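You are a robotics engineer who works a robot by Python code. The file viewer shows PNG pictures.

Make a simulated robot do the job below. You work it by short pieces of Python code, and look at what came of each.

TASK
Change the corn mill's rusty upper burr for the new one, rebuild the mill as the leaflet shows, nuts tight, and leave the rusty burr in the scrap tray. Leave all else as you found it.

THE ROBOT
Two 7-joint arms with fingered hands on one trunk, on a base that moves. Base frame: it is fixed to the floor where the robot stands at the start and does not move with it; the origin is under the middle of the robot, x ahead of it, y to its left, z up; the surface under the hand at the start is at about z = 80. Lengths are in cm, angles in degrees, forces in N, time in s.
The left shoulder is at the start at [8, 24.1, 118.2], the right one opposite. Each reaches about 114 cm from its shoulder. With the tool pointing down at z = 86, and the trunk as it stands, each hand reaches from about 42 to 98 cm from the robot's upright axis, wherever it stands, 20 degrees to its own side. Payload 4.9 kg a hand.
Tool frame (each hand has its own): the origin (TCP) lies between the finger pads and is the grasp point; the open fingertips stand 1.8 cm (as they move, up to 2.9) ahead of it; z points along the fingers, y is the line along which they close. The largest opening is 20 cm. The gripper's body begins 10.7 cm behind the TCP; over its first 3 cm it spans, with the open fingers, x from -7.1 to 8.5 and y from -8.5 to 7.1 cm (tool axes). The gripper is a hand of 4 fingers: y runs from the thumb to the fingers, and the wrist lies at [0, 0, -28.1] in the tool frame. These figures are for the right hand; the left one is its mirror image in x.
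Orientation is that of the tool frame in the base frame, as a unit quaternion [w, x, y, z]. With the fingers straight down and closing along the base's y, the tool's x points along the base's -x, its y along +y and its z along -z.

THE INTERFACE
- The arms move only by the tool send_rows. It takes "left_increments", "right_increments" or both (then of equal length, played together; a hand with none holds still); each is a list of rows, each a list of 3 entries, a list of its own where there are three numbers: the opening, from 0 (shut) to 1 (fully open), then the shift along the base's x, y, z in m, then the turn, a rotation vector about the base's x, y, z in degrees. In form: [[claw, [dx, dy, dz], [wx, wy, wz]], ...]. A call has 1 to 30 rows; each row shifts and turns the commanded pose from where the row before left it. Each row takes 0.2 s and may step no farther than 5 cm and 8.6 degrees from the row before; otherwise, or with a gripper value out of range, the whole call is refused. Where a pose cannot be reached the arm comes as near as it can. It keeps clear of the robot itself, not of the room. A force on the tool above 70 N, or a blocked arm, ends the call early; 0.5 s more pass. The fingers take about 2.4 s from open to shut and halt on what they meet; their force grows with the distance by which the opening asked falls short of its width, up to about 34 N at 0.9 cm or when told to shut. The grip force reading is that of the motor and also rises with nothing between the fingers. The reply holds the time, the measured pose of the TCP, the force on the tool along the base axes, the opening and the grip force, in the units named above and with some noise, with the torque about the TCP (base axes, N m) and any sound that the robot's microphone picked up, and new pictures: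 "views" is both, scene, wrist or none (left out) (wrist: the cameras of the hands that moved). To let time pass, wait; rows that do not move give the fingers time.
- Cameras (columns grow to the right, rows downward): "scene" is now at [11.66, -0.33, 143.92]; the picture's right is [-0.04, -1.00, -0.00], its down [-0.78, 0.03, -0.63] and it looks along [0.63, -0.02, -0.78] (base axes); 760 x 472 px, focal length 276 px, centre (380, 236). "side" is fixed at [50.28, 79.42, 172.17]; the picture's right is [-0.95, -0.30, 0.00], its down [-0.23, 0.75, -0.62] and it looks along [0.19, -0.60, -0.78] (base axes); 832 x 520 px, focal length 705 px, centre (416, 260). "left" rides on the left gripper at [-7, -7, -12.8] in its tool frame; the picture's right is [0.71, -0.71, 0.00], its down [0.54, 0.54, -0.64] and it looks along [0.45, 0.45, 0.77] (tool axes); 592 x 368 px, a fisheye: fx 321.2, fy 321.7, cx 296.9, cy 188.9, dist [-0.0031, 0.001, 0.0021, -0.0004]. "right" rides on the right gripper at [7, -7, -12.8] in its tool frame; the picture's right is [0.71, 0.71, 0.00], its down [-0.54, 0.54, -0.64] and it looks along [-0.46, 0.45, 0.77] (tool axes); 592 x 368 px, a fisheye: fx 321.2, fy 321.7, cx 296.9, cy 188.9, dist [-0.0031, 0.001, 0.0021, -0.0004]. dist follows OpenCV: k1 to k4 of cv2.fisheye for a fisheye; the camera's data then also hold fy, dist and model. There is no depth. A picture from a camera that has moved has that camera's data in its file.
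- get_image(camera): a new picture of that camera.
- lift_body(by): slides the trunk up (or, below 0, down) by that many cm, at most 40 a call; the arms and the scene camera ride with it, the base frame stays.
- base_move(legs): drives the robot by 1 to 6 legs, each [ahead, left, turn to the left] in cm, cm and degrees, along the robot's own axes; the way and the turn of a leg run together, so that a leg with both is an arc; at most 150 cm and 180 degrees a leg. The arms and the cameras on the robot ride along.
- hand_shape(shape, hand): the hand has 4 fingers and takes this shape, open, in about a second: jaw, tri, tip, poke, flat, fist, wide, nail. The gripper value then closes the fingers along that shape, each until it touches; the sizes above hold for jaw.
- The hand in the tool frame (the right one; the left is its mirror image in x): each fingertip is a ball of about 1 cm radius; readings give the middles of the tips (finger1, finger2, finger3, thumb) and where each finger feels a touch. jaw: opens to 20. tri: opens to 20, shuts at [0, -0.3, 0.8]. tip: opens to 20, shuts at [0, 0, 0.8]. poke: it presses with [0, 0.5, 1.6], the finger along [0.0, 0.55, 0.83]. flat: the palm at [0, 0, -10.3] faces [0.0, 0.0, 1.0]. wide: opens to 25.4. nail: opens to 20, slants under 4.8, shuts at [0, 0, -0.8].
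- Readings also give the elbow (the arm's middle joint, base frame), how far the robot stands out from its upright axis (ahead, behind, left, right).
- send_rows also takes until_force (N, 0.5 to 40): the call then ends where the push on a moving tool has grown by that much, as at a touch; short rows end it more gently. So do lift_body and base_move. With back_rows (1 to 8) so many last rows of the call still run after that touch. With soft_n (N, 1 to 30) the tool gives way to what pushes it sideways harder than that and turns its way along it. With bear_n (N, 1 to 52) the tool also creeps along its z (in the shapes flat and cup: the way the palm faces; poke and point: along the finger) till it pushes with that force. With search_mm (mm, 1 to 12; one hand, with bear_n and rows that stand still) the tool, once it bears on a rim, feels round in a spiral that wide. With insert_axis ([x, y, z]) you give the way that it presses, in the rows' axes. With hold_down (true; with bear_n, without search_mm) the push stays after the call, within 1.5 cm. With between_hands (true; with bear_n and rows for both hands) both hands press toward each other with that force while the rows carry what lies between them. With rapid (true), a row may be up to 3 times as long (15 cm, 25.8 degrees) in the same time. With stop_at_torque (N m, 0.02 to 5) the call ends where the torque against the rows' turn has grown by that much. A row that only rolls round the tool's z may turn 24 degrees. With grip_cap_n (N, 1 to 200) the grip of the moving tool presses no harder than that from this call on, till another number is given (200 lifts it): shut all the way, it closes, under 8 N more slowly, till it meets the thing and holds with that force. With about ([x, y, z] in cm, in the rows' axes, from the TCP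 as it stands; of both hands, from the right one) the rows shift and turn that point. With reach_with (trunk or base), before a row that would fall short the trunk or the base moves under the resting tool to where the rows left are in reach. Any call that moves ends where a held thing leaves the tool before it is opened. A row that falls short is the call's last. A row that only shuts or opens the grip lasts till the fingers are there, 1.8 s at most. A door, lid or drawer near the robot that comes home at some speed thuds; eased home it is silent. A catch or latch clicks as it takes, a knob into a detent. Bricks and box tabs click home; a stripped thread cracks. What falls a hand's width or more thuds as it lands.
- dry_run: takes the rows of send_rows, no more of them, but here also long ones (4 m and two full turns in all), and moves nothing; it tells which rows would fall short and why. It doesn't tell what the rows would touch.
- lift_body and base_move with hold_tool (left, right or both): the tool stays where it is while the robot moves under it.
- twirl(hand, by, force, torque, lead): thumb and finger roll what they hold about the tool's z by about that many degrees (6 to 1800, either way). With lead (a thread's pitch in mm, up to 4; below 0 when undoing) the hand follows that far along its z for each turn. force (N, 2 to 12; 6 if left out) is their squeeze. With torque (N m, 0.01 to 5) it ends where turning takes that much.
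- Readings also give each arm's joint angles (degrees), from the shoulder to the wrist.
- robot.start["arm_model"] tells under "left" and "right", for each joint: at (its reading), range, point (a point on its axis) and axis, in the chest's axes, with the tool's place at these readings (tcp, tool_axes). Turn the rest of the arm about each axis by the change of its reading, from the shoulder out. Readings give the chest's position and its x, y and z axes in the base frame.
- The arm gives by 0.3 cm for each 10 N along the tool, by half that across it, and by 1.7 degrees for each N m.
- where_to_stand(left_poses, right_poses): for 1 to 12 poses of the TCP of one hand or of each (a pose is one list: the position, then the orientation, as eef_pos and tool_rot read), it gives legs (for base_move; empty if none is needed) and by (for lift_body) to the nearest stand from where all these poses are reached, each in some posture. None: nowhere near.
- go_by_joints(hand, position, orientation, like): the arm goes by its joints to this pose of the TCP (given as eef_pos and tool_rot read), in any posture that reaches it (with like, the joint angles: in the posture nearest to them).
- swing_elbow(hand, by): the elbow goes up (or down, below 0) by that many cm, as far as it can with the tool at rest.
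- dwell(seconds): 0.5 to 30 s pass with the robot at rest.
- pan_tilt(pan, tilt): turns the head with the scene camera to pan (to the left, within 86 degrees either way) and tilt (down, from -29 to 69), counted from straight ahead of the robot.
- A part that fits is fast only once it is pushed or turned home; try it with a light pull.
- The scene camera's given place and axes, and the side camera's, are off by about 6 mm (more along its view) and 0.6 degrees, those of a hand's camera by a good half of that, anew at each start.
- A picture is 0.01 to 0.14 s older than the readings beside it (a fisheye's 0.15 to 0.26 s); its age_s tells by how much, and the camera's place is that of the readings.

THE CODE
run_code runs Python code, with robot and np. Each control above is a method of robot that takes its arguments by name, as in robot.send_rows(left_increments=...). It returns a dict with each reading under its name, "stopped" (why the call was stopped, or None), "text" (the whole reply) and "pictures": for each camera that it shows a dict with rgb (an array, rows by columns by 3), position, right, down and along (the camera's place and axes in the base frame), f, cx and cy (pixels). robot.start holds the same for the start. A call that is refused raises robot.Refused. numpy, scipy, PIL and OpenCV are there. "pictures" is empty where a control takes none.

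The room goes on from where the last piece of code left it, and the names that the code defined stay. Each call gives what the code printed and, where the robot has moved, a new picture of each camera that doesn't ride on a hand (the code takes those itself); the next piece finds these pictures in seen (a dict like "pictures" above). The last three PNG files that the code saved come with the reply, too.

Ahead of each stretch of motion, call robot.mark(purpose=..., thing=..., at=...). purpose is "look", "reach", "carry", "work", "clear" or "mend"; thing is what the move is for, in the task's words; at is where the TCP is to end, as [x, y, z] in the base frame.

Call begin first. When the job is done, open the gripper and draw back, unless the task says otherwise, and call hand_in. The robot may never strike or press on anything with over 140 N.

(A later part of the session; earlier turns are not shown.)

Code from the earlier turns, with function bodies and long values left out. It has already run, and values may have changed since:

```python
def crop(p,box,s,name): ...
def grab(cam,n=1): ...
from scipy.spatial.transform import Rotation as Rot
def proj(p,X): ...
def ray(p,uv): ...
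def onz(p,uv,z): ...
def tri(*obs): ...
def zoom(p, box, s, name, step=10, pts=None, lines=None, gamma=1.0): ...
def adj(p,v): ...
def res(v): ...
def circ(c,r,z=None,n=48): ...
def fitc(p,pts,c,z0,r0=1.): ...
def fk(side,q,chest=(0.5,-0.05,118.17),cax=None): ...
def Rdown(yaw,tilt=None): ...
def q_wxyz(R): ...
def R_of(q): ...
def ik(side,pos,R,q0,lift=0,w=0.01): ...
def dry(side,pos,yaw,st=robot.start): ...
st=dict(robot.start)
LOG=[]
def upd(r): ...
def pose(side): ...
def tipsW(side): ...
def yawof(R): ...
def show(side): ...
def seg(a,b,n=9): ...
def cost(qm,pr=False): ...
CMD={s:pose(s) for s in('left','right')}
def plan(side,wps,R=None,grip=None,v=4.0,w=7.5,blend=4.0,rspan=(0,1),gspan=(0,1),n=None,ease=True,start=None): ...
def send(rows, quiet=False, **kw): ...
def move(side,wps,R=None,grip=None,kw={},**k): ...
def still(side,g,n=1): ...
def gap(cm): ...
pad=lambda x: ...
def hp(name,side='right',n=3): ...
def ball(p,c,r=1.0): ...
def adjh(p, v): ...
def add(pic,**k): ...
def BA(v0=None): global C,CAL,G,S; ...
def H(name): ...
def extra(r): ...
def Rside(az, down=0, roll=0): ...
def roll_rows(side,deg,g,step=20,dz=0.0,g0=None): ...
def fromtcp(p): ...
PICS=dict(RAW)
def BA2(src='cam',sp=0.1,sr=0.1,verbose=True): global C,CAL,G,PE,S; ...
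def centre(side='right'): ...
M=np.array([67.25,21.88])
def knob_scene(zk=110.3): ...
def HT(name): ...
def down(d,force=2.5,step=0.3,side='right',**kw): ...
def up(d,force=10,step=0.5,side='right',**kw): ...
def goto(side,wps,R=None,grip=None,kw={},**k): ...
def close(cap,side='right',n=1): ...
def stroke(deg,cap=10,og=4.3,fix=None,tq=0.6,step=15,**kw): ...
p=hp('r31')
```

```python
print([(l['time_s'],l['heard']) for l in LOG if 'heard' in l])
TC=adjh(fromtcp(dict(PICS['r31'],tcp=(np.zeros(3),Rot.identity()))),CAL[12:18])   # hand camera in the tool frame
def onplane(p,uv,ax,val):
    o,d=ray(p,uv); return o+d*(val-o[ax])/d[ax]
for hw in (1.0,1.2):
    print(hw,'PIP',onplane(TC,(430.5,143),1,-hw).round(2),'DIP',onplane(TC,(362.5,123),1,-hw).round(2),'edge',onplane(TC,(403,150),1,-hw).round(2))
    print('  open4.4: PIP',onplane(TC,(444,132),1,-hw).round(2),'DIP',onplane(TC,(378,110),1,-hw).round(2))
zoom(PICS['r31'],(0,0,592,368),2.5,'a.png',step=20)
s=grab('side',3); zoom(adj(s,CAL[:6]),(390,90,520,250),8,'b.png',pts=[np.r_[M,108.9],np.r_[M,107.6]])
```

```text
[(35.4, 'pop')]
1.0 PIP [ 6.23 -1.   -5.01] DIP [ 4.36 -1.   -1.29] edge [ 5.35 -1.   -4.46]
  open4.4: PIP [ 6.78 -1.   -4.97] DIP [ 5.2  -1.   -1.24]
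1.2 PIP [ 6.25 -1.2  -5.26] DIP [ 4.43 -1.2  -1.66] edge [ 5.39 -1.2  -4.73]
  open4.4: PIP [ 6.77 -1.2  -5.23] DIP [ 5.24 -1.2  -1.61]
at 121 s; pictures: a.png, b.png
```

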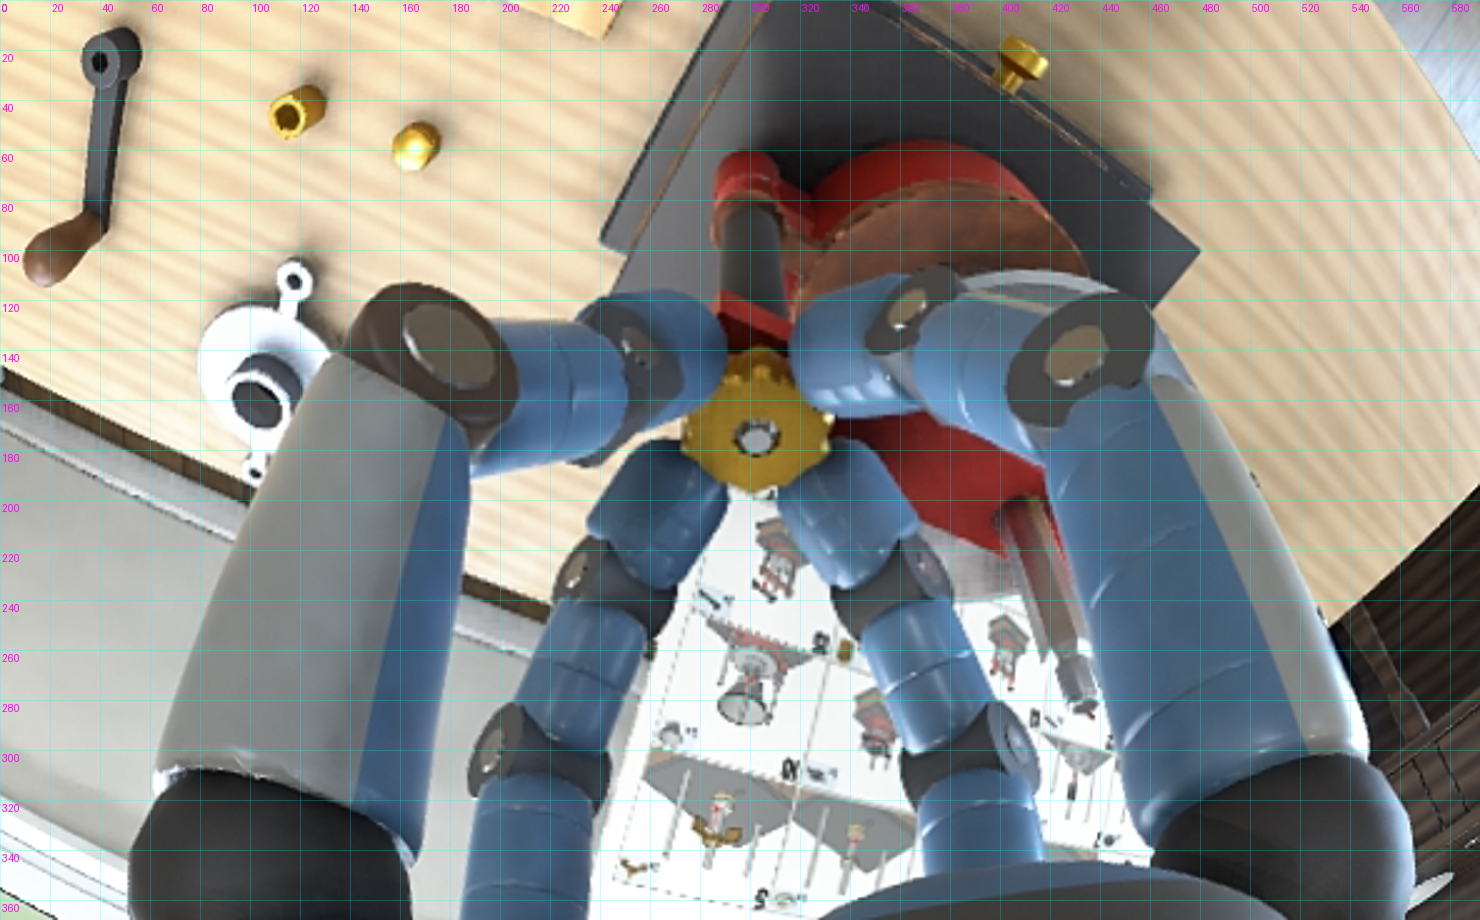

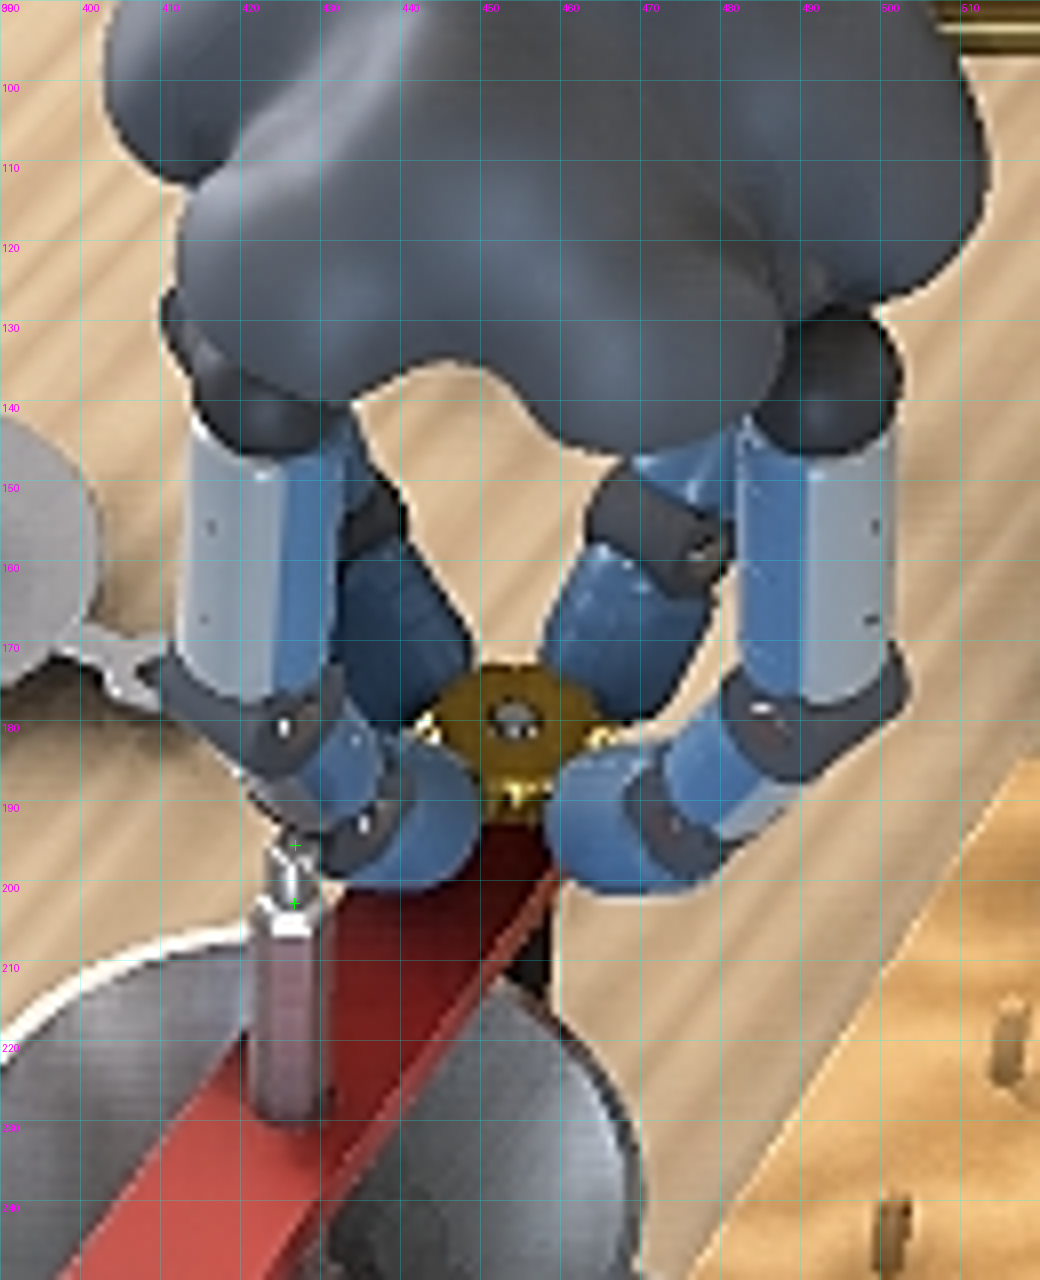

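```python
r=send({'right':roll_rows('right',90,0.0,step=15)},stop_at_torque=0.25)
if 'heard' not in r and not r['stopped']: r=send({'right':roll_rows('right',88,0.0,step=15)},stop_at_torque=0.25)
centre(); p=hp('r32'); zoom(p,(200,60,450,260),4,'a.png')
```

```text
right t 122.9 pos [ 65.66  14.27 105.  ] yaw 62.1 z [-0.002 -0.001 -1.   ] F [-0.8, 2.9, -0.2] T [-0.02, -0.02, -0.07] gap 2.64 grip 10.0 stop None
   tips [[2.4, 0.11, 0.7], [-0.08, 2.22, 0.85], [-2.24, -0.05, 0.85], [0.06, -2.23, 0.91]] q [7.3, 86.0, -87.2, 85.8, 85.7, -92.3, -73.9] {'right_touch': [[1.42, -0.12, 0.74], [-0.13, 1.53, 0.77], [-1.47, 0.15, 0.76], [0.08, -1.54, 0.8]]}
   cmd-meas [ 0.06 -0.1  -0.13]
    ["right joints allow a turn about the tool's z of: [250.0, -90.0]"]
right t 124.4 pos [ 65.56  14.25 105.08] yaw 150.2 z [-0.001  0.002 -1.   ] F [-3.1, 2.0, 0.2] T [0.03, 0.02, -0.04] gap 2.63 grip 9.7 stop None
   tips [[2.17, -0.02, 0.63], [0.08, 2.13, 0.87], [-2.19, -0.04, 0.77], [0.06, -2.23, 0.91]] q [7.5, 86.8, -88.5, 86.0, 86.6, -91.0, -161.9] {'right_touch': [[1.43, -0.08, 0.68], [-0.12, 1.44, 0.86], [-1.49, 0.05, 0.77], [0.18, -1.5, 0.77]]}
   cmd-meas [ 0.16 -0.08 -0.21]
    ["right joints allow a turn about the tool's z of: [340.0, -10.0]"]
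   centre tool [-0.01 -0.05] r 2.18 world [ 65.57  14.3  104.29]
at 124 s; pictures: scene, side, a.png
```

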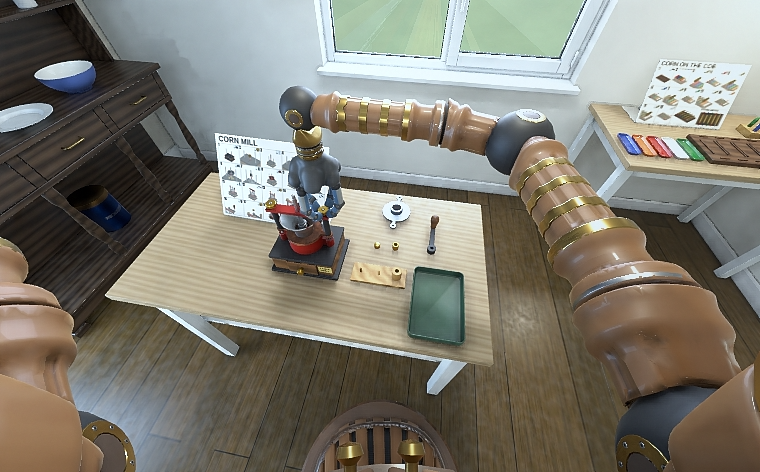

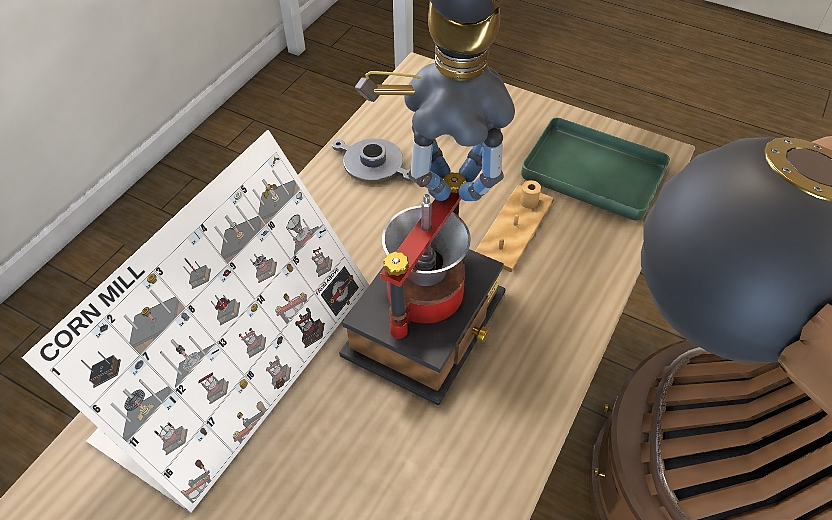

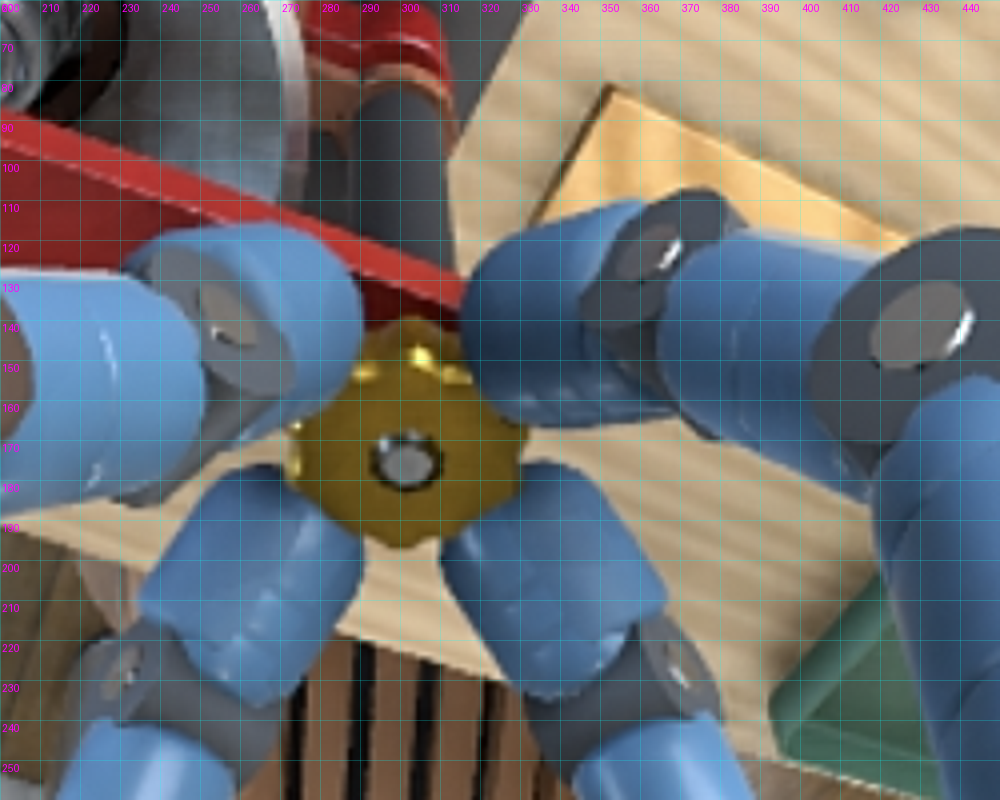

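```python
z0=pose('right')[0][2]
r=send({'right':[[0.0,[0,0,0.001],[0,0,0]]]*3+still('right',0.0,2)},until_force=3)
print(st.get('right_mean force'))
p=hp('r33'); zoom(p,(260,130,340,210),10,'a.png'); zoom(PICS['r27'],(260,130,340,210),10,'b.png')
```

```text
right t 125.8 pos [ 65.56  14.24 105.09] yaw 150.2 z [-0.004 -0.001 -1.   ] F [-1.1, -0.5, -0.4] T [0.02, 0.0, -0.03] gap 2.71 grip 10.9 stop stopped in row 4 (right hand): the force on the tool changed by as much as was asked; the commanded pose now lies on the row's line, as far along as the tool got
   tips [[2.17, -0.02, 0.63], [-0.07, 2.11, 0.77], [-2.24, 0.03, 0.8], [0.03, -2.33, 0.8]] q [7.4, 86.7, -88.4, 85.8, 86.7, -91.2, -161.9] {'right_touch': [[1.49, -0.13, 0.74], [-0.16, 1.37, 0.8], [-1.52, 0.11, 0.81], [0.06, -1.48, 0.8]]}
   cmd-meas [0. 0. 0.]
    ["right joints allow a turn about the tool's z of: [340.0, -10.0]", "stopped in row 4 (right hand): the force on the tool changed by as much as was asked; the commanded pose now lies on the row's line, as far along as the tool got"]
[2.86, 3.49, -3.52]
at 126 s; pictures: scene, side, a.png, b.png
```

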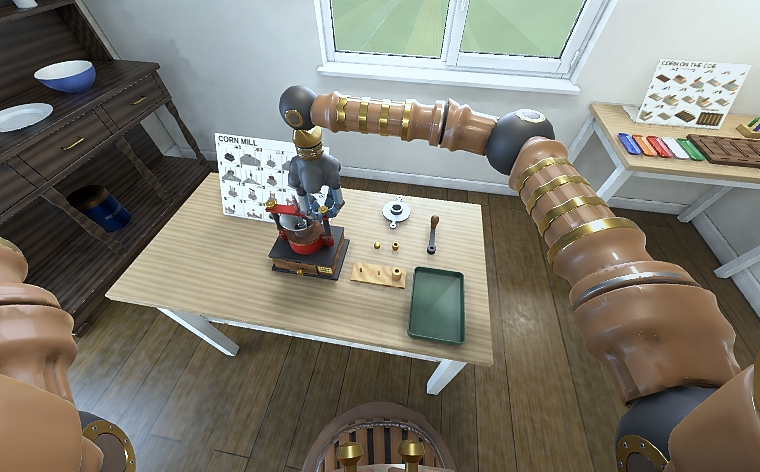

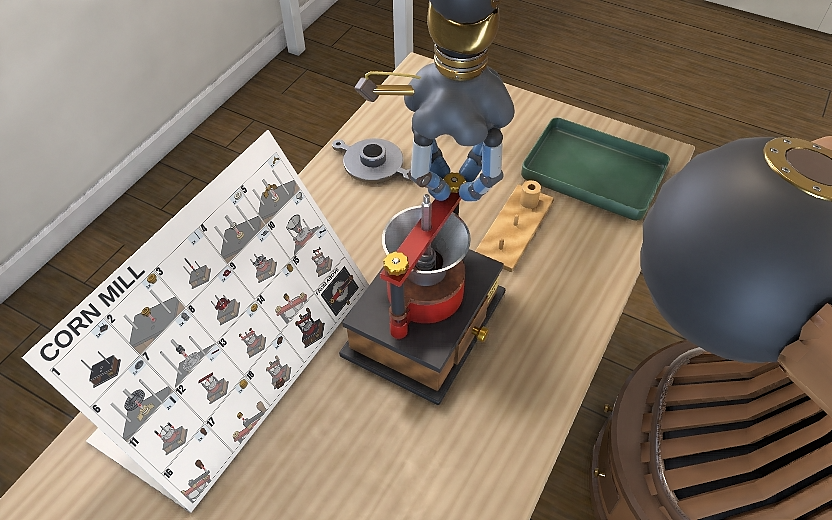

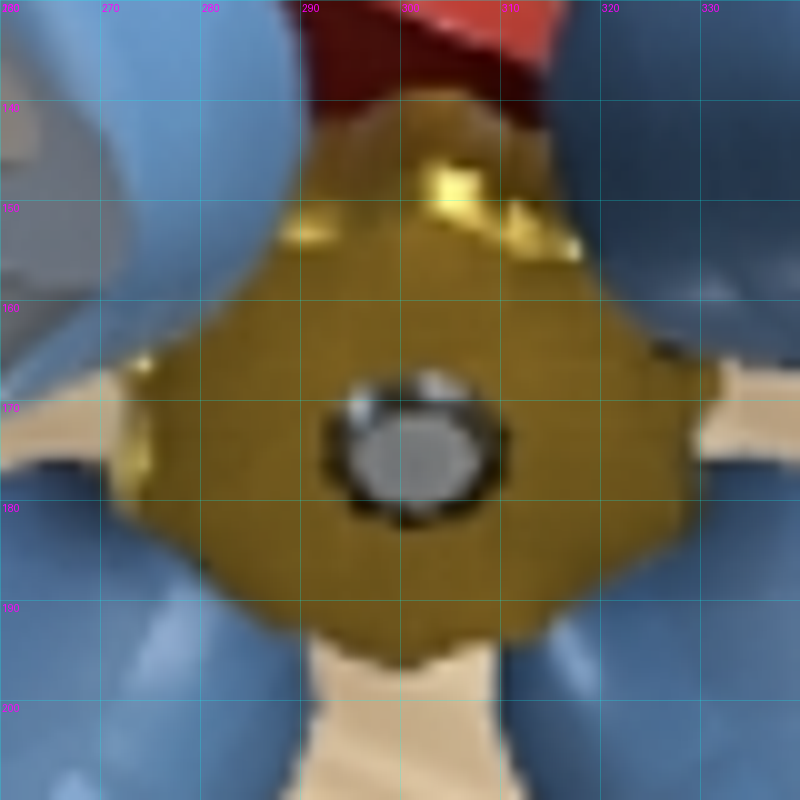

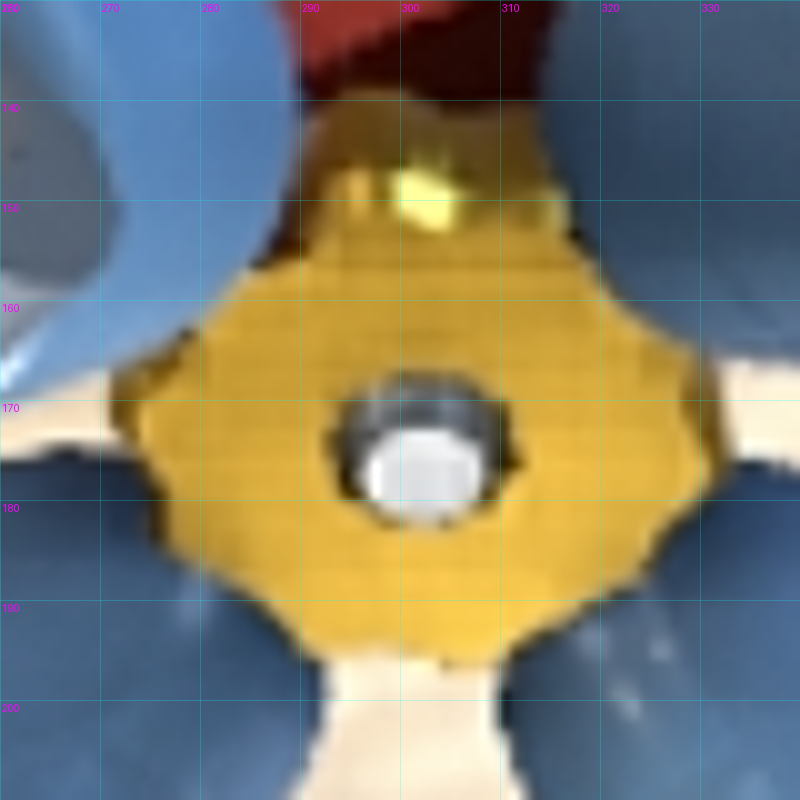

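```python
def setyaw(side='right'):
    # after a stop, keep the aim upright
    CMD[side]=(CMD[side][0],Rdown(yawof(CMD[side][1])))
setyaw()
def longstroke(deg,cap=10,og=3.9,lift=0.7,dz=0.0,tq=0.3,parts=2,xy=None,back=None):
    back=deg if back is None else back
    d=np.zeros(2) if xy is None else np.array(xy)-CMD['right'][0][:2]
    rows=still('right',gap(og),1)+[[gap(og),[0,0,lift/100],[0,0,0]]]+roll_rows('right',-back,gap(og),step=23.5)+[[gap(og),[d[0]/100,d[1]/100,(dz-lift)/100],[0,0,0]]]+still('right',0.0,1)
    r=send({'right':rows},grip_cap_n=cap,quiet=True); centre()
    if 'heard' in r or r['stopped']: show('right'); return r
    for k in range(parts):
        r=send({'right':roll_rows('right',deg/parts,0.0,step=20)},stop_at_torque=tq)
        if 'heard' in r or r['stopped']: break
    return r
r=longstroke(320,dz=0.03,xy=(65.62,14.25))
p=hp('r34'); zoom(p,(260,130,340,210),10,'a.png')
```

```text
centre tool [-0.03 -0.08] r 2.28 world [ 65.56  14.28 104.19]
right t 133.9 pos [ 65.73  14.2  105.08] yaw -9.5 z [ 0.006 -0.    -1.   ] F [1.3, 2.8, 0.5] T [-0.02, -0.01, -0.04] gap 2.55 grip 10.1 stop None
   tips [[2.35, 0.06, 0.67], [0.0, 2.17, 0.79], [-2.21, 0.04, 0.77], [-0.03, -2.19, 0.81]] q [7.4, 83.6, -85.5, 86.1, 82.9, -93.7, -2.3] {'right_touch': [[1.55, -0.08, 0.72], [-0.05, 1.38, 0.78], [-1.58, 0.03, 0.82], [-0.04, -1.46, 0.8]]}
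   cmd-meas [-0.11  0.05  0.04]
    ["right joints allow a turn about the tool's z of: [180.0, -170.0]"]
right t 135.9 pos [ 65.6   14.17 105.01] yaw 150.6 z [-0.002  0.001 -1.   ] F [-1.5, 0.8, 2.4] T [0.04, 0.02, -0.02] gap 2.56 grip 9.5 stop None
   tips [[2.35, 0.06, 0.67], [0.0, 2.17, 0.79], [-2.21, 0.04, 0.77], [-0.03, -2.19, 0.81]] q [7.4, 86.4, -89.0, 85.7, 86.4, -90.6, -162.3] {'right_touch': [[1.63, -0.13, 0.77], [-0.03, 1.39, 0.79], [-1.42, -0.04, 0.79], [0.08, -1.54, 0.78]]}
   cmd-meas [0.02 0.08 0.11]
    ["right joints allow a turn about the tool's z of: [340.0, -10.0]"]
at 136 s; pictures: scene, side, a.png
```

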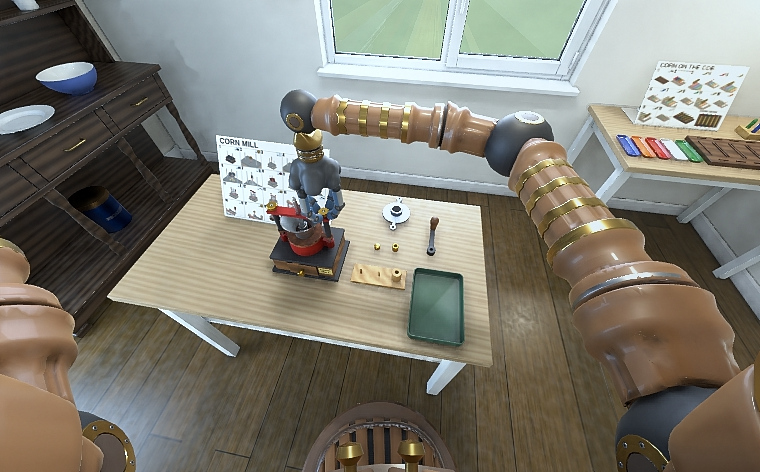

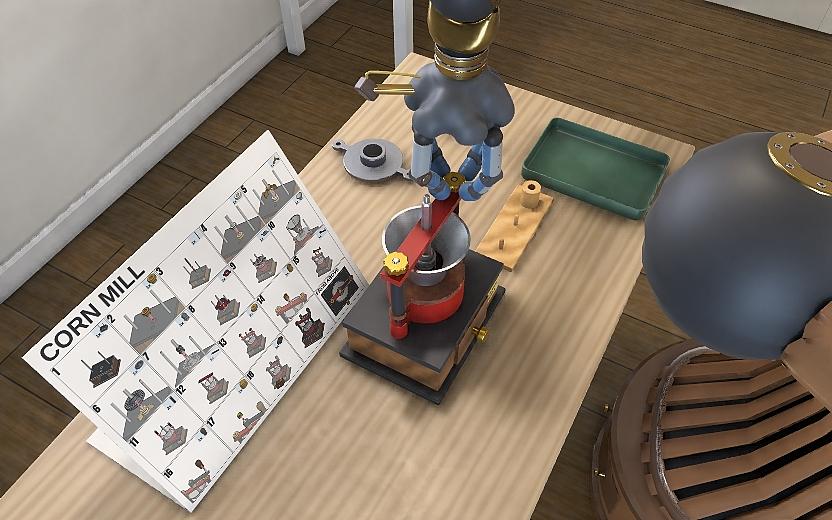

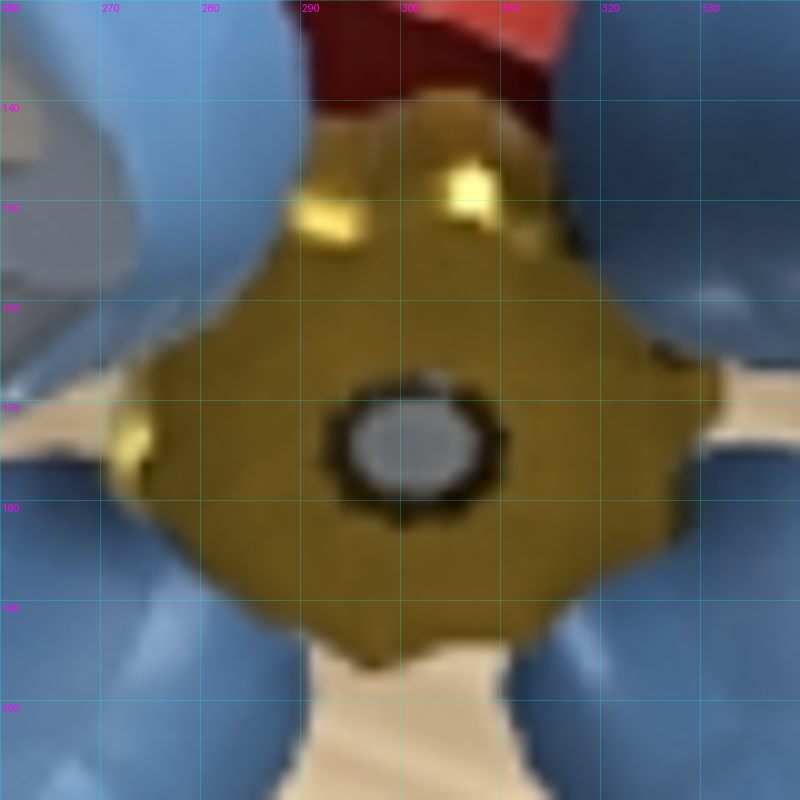

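```python
for i in range(2):
    r=longstroke(320,dz=0.11)
    if 'heard' in r or r['stopped']: break
p=hp('r35'); zoom(p,(260,130,340,210),10,'a.png')
```

```text
centre tool [ 0.04 -0.07] r 2.23 world [ 65.57  14.24 104.22]
right t 144.1 pos [ 65.61  14.3  105.11] yaw -9.5 z [ 0.002 -0.002 -1.   ] F [1.5, 3.9, 2.5] T [0.05, -0.04, -0.04] gap 2.49 grip 9.7 stop None
   tips [[2.24, 0.16, 0.83], [0.0, 2.17, 0.79], [-2.17, 0.03, 0.95], [-0.01, -2.31, 0.8]] q [7.1, 83.9, -86.1, 85.7, 83.3, -93.3, -2.2] {'right_touch': [[1.5, -0.07, 0.81], [0.01, 1.34, 0.74], [-1.52, -0.14, 0.88], [-0.13, -1.56, 0.8]]}
   cmd-meas [ 0.01 -0.05  0.12]
    ["right joints allow a turn about the tool's z of: [180.0, -170.0]"]
right t 146.1 pos [ 65.64  14.11 105.14] yaw 150.5 z [-0.004  0.001 -1.   ] F [-1.4, -0.5, 1.9] T [0.01, 0.03, -0.03] gap 2.54 grip 9.8 stop None
   tips [[2.21, 0.01, 0.79], [0.0, 2.17, 0.79], [-2.17, 0.03, 0.95], [-0.01, -2.31, 0.8]] q [7.5, 87.3, -89.4, 85.9, 87.3, -90.3, -162.0] {'right_touch': [[1.48, -0.01, 0.84], [0.11, 1.22, 0.8], [-1.49, -0.23, 0.87], [0.06, -1.61, 0.77]]}
   cmd-meas [-0.02  0.14  0.09]
    ["right joints allow a turn about the tool's z of: [340.0, -10.0]"]
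   centre tool [-0.03 -0.08] r 2.25 world [ 65.64  14.19 104.25]
right t 154.0 pos [ 65.68  14.13 105.14] yaw -9.4 z [ 0.  0. -1.] F [0.0, 0.5, -0.3] T [-0.01, 0.05, -0.05] gap 2.44 grip 9.5 stop None
   tips [[2.23, 0.11, 0.75], [0.02, 2.15, 0.84], [-2.22, 0.01, 0.63], [-0.01, -2.16, 0.86]] q [7.4, 84.4, -86.7, 85.9, 84.0, -92.7, -2.3] {'right_touch': [[1.53, 0.18, 0.8], [0.21, 1.48, 0.76], [-1.48, -0.12, 0.66], [-0.12, -1.48, 0.76]]}
   cmd-meas [-0.06  0.12  0.2 ]
    ["right joints allow a turn about the tool's z of: [180.0, -170.0]"]
right t 156.1 pos [ 65.7   14.11 105.14] yaw 150.1 z [-0.001  0.002 -1.   ] F [0.5, -0.2, 1.9] T [0.04, -0.05, -0.08] gap 2.51 grip 8.3 stop None
   tips [[2.23, 0.06, 0.76], [-0.14, 2.12, 0.81], [-2.22, 0.01, 0.63], [-0.01, -2.16, 0.86]] q [7.4, 87.2, -89.7, 85.7, 87.2, -89.8, -161.9] {'right_touch': [[1.45, 0.07, 0.78], [0.13, 1.53, 0.81], [-1.48, -0.13, 0.74], [-0.08, -1.57, 0.79]]}
   cmd-meas [-0.08  0.14  0.2 ]
    ["right joints allow a turn about the tool's z of: [340.0, -10.0]"]
at 156 s; pictures: scene, side, a.png
```

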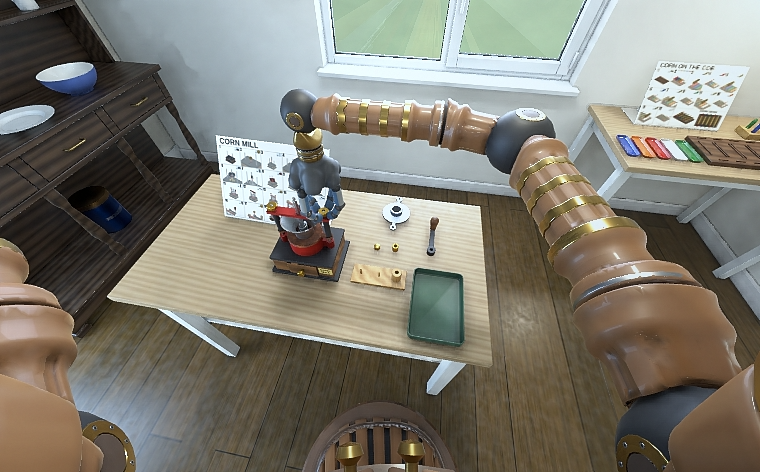

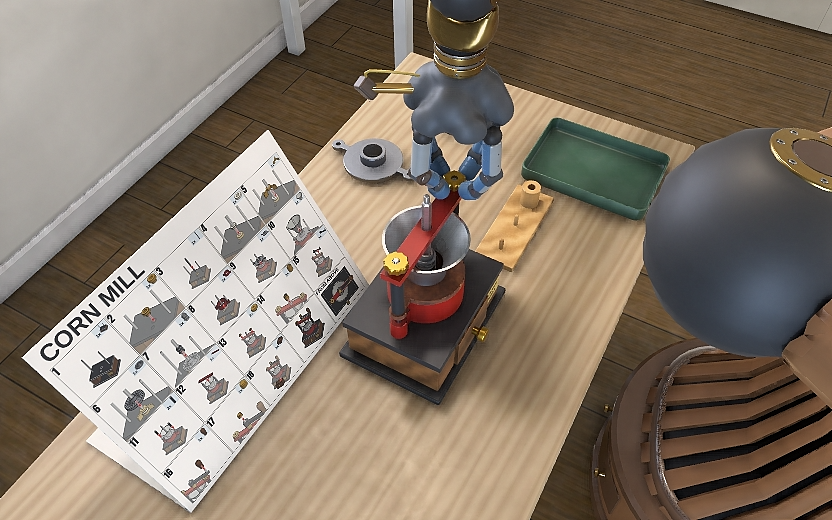

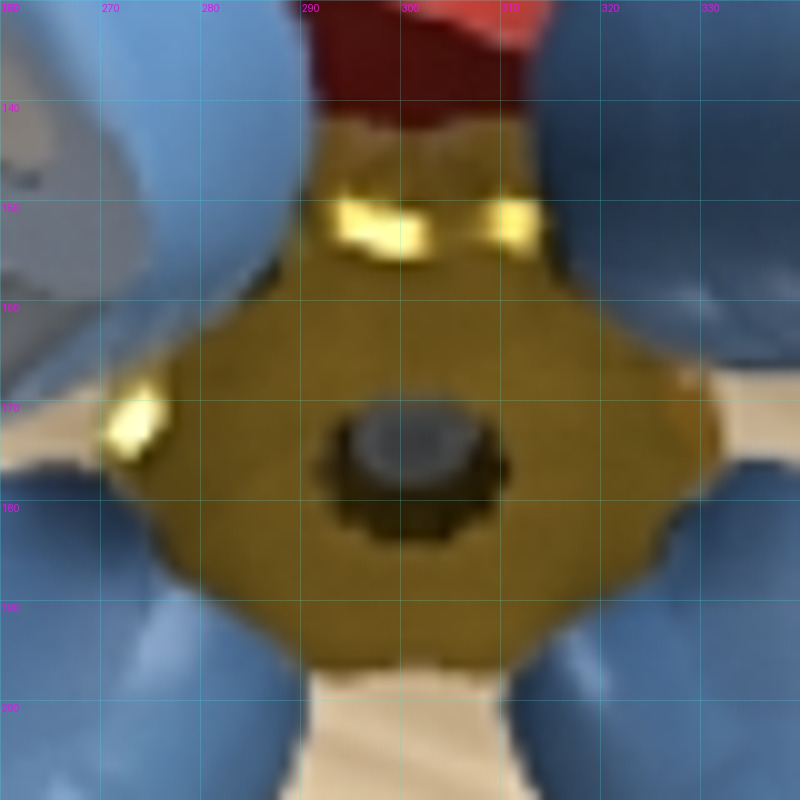

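```python
for i in range(3):
    r=longstroke(320,dz=0.14,parts=1)
    if 'heard' in r or r['stopped']: break
print(i); p=hp('r36'); zoom(p,(260,100,340,210),9,'a.png')
```

```text
centre tool [ 0.03 -0.05] r 2.22 world [ 65.75  14.23 104.61]
right t 165.8 pos [ 65.68  14.17 105.41] yaw 150.5 z [-0.005  0.003 -1.   ] F [0.8, -0.1, 0.6] T [-0.02, -0.04, 0.0] gap 2.46 grip 6.4 stop None
   tips [[2.14, -0.03, 0.78], [0.04, 2.2, 0.71], [-2.23, 0.0, 0.66], [0.03, -2.18, 0.82]] q [7.4, 87.3, -90.1, 85.6, 87.5, -89.5, -162.1] {'right_touch': [[1.39, 0.06, 0.82], [0.1, 1.5, 0.79], [-1.51, -0.13, 0.76], [-0.07, -1.48, 0.78]]}
   cmd-meas [-0.06  0.08  0.07]
    ["right joints allow a turn about the tool's z of: [330.0, -10.0]"]
   centre tool [-0.04 -0.07] r 2.27 world [ 65.59  14.31 104.7 ]
right t 175.5 pos [ 65.59  14.23 105.57] yaw 150.0 z [-0.003 -0.003 -1.   ] F [0.1, 0.0, -1.3] T [0.0, 0.01, -0.03] gap 2.78 grip 10.1 stop None
   tips [[2.08, -0.07, 0.76], [-0.11, 2.2, 0.82], [-2.18, 0.03, 0.7], [0.02, -2.19, 0.74]] q [7.3, 88.3, -90.4, 85.6, 88.4, -89.5, -161.7] {'right_touch': [[1.4, -0.02, 0.67], [0.01, 1.47, 0.84], [-1.46, 0.0, 0.69], [-0.25, -1.55, 0.68]]}
   cmd-meas [0.03 0.02 0.05]
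    ["right joints allow a turn about the tool's z of: [330.0, -10.0]"]
   centre tool [0.01 0.05] r 2.23 world [ 65.74  14.22 104.83]
right t 184.9 pos [ 65.72  14.25 105.6 ] yaw 150.3 z [-0.007 -0.002 -1.   ] F [0.6, 1.0, -1.2] T [0.03, 0.01, 0.01] gap 2.58 grip 7.4 stop None
   tips [[2.27, -0.12, 0.82], [0.08, 2.3, 0.66], [-2.2, -0.02, 0.83], [-0.05, -2.2, 0.78]] q [7.3, 88.7, -90.6, 85.6, 88.9, -89.2, -161.9] {'right_touch': [[1.43, 0.01, 0.86], [-0.01, 1.61, 0.76], [-1.5, -0.05, 0.77], [0.04, -1.45, 0.78]]}
   cmd-meas [-0.1   0.    0.16]
    ["right joints allow a turn about the tool's z of: [330.0, -10.0]"]
2
at 185 s; pictures: scene, side, a.png
```

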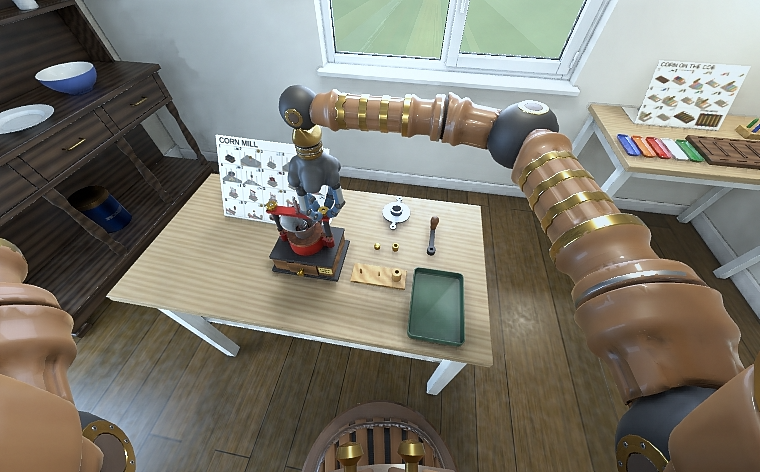

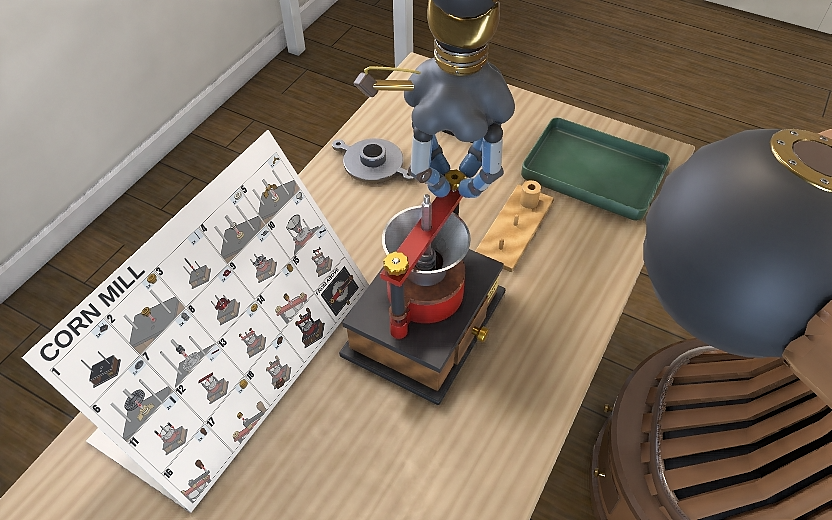

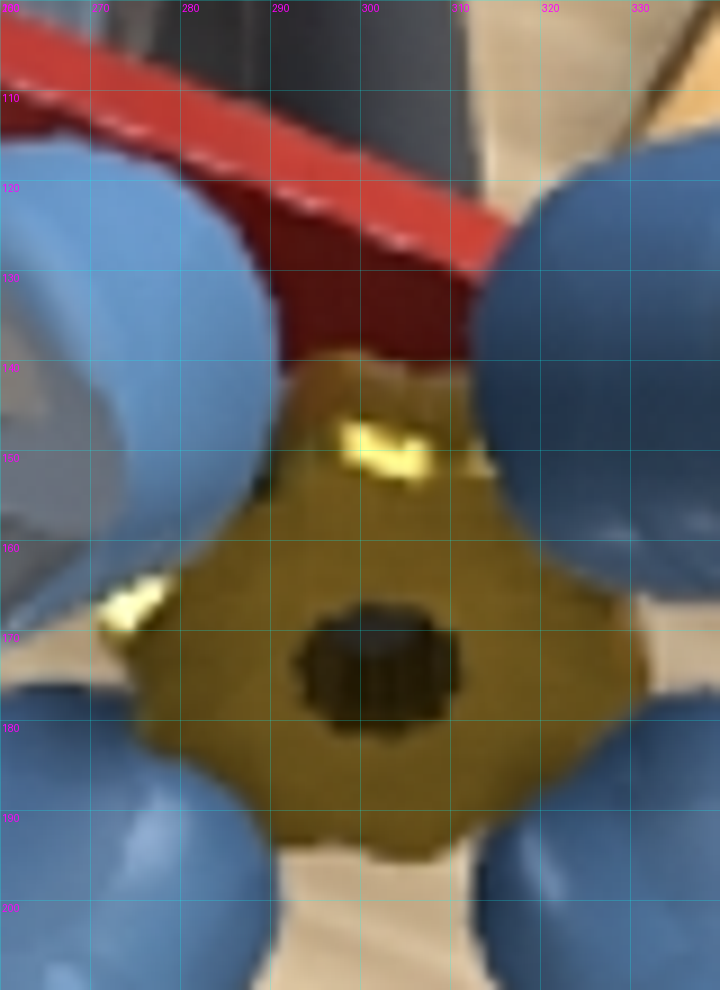

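```python
for i in range(2):
    r=longstroke(320,dz=0.12,parts=1)
    if 'heard' in r or r['stopped']: break
print(i); p=hp('r37'); zoom(p,(260,100,340,210),9,'a.png')
zoom(grab('side',2),(410,140,500,220),10,'b.png',step=10)
```

```text
centre tool [-0.07 -0.04] r 2.24 world [ 65.7   14.29 104.93]
right t 195.0 pos [ 65.76  14.25 105.78] yaw 150.2 z [-0.001  0.002 -1.   ] F [0.3, 2.0, 0.3] T [0.07, -0.01, -0.01] gap 2.61 grip 10.0 stop None
   tips [[2.11, 0.05, 0.77], [0.0, 2.25, 0.86], [-2.26, -0.18, 0.81], [0.03, -2.32, 0.81]] q [7.6, 87.9, -90.4, 85.9, 88.0, -89.1, -161.9] {'right_touch': [[1.39, -0.15, 0.79], [-0.21, 1.5, 0.84], [-1.53, 0.01, 0.83], [0.04, -1.55, 0.79]]}
   cmd-meas [-0.14  0.    0.1 ]
    ["right joints allow a turn about the tool's z of: [330.0, -10.0]"]
   centre tool [ 0.01 -0.08] r 2.19 world [ 65.7   14.33 105.16]
right t 205.5 pos [ 65.71  14.26 106.21] yaw 150.0 z [-0.009  0.006 -1.   ] F [-1.2, -2.0, 12.3] T [0.06, 0.09, -0.02] gap 2.69 grip 4.4 stop None
   tips [[2.04, -0.04, 0.65], [-0.06, 1.89, 0.63], [-1.94, -0.01, 0.57], [-0.01, -1.91, 0.51]] q [7.5, 89.0, -90.6, 85.4, 89.4, -89.0, -162.0] {'right_touch': [[1.35, -0.16, 1.14], [-0.04, 1.4, 1.21], [-1.64, -0.04, 1.45], [0.08, -1.6, 1.2]]}
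   cmd-meas [-0.09 -0.01 -0.21]
    ["right joints allow a turn about the tool's z of: [330.0, -10.0]"]
1
at 208 s; pictures: scene, side, a.png, b.png
```

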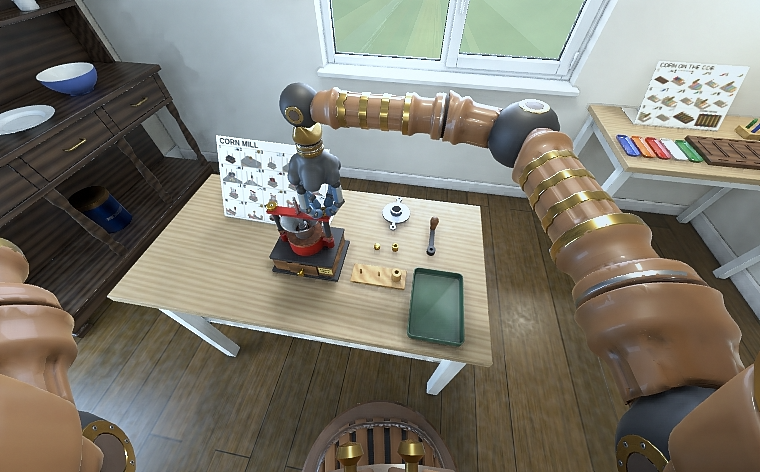

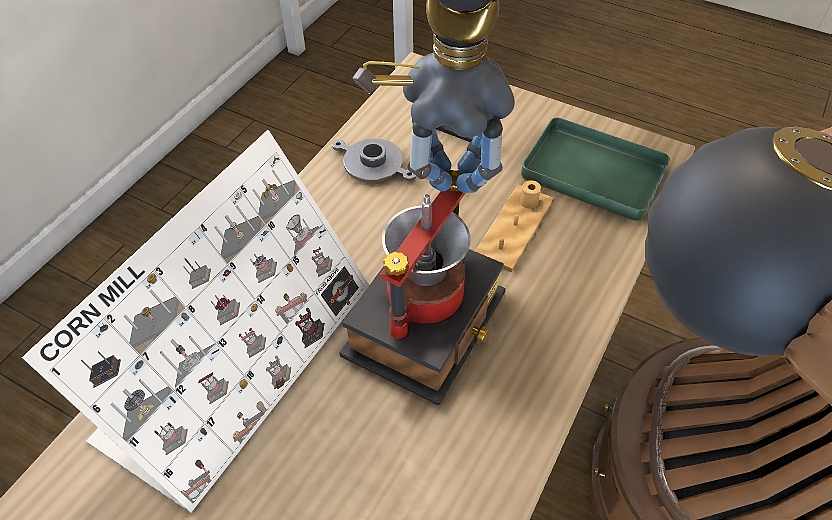

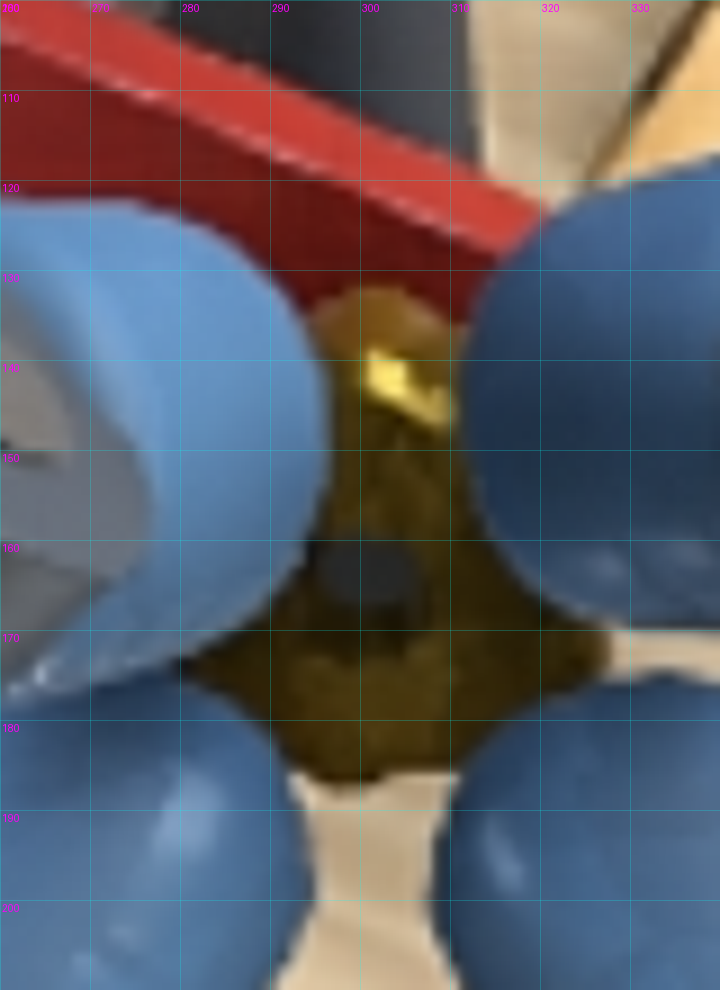

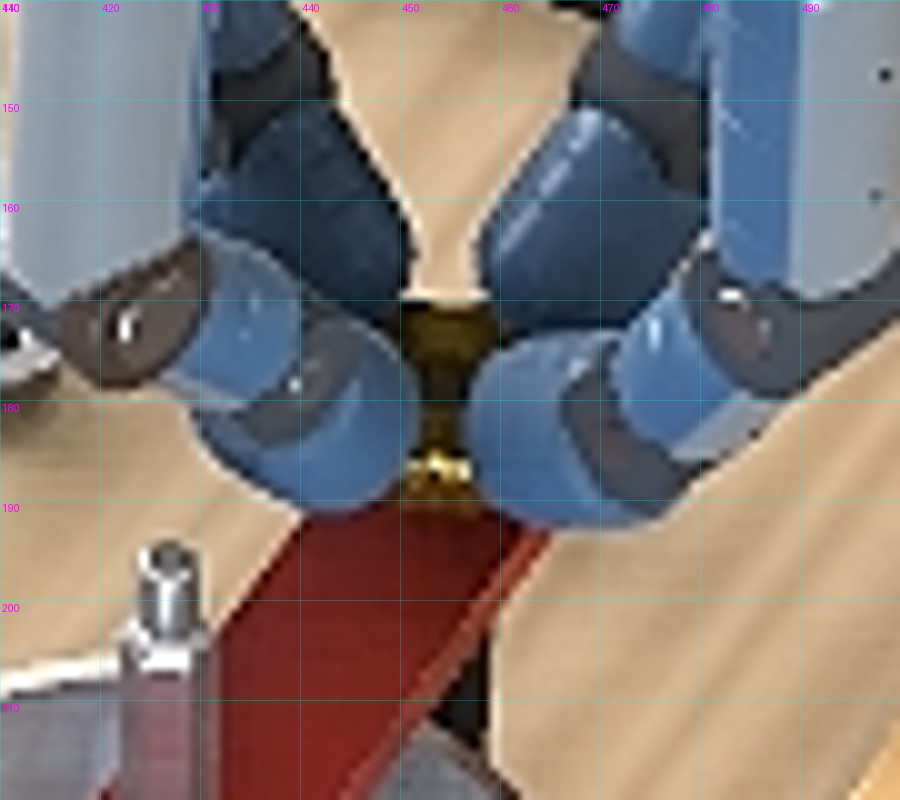

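```python
robot.mark(purpose='mend',thing='right thumb nut',at=[65.65,14.25,105.2])
send({'right':still('right',gap(4.0),1)+[[gap(4.0),[0,0,-0.004],[0,0,0]]]*2})
p=hp('r38'); zoom(p,(260,100,340,210),9,'a.png')
zoom(grab('side',2),(410,140,500,220),10,'b.png',step=10)
```

```text
right t 210.7 pos [ 65.7   14.19 104.98] yaw 150.2 z [-0.002  0.001 -1.   ] F [0.2, -0.4, 0.3] T [-0.01, -0.01, 0.0] gap 3.95 grip 0.0 stop None
   tips [[3.1, -0.04, 0.86], [0.02, 2.98, 0.82], [-2.99, -0.02, 0.79], [-0.01, -2.91, 0.75]] q [7.5, 88.2, -91.0, 85.8, 88.3, -88.6, -161.9] {}
   cmd-meas [-0.08  0.06  0.22]
    ["right joints allow a turn about the tool's z of: [330.0, -10.0]"]
at 211 s; pictures: scene, side, a.png, b.png
```

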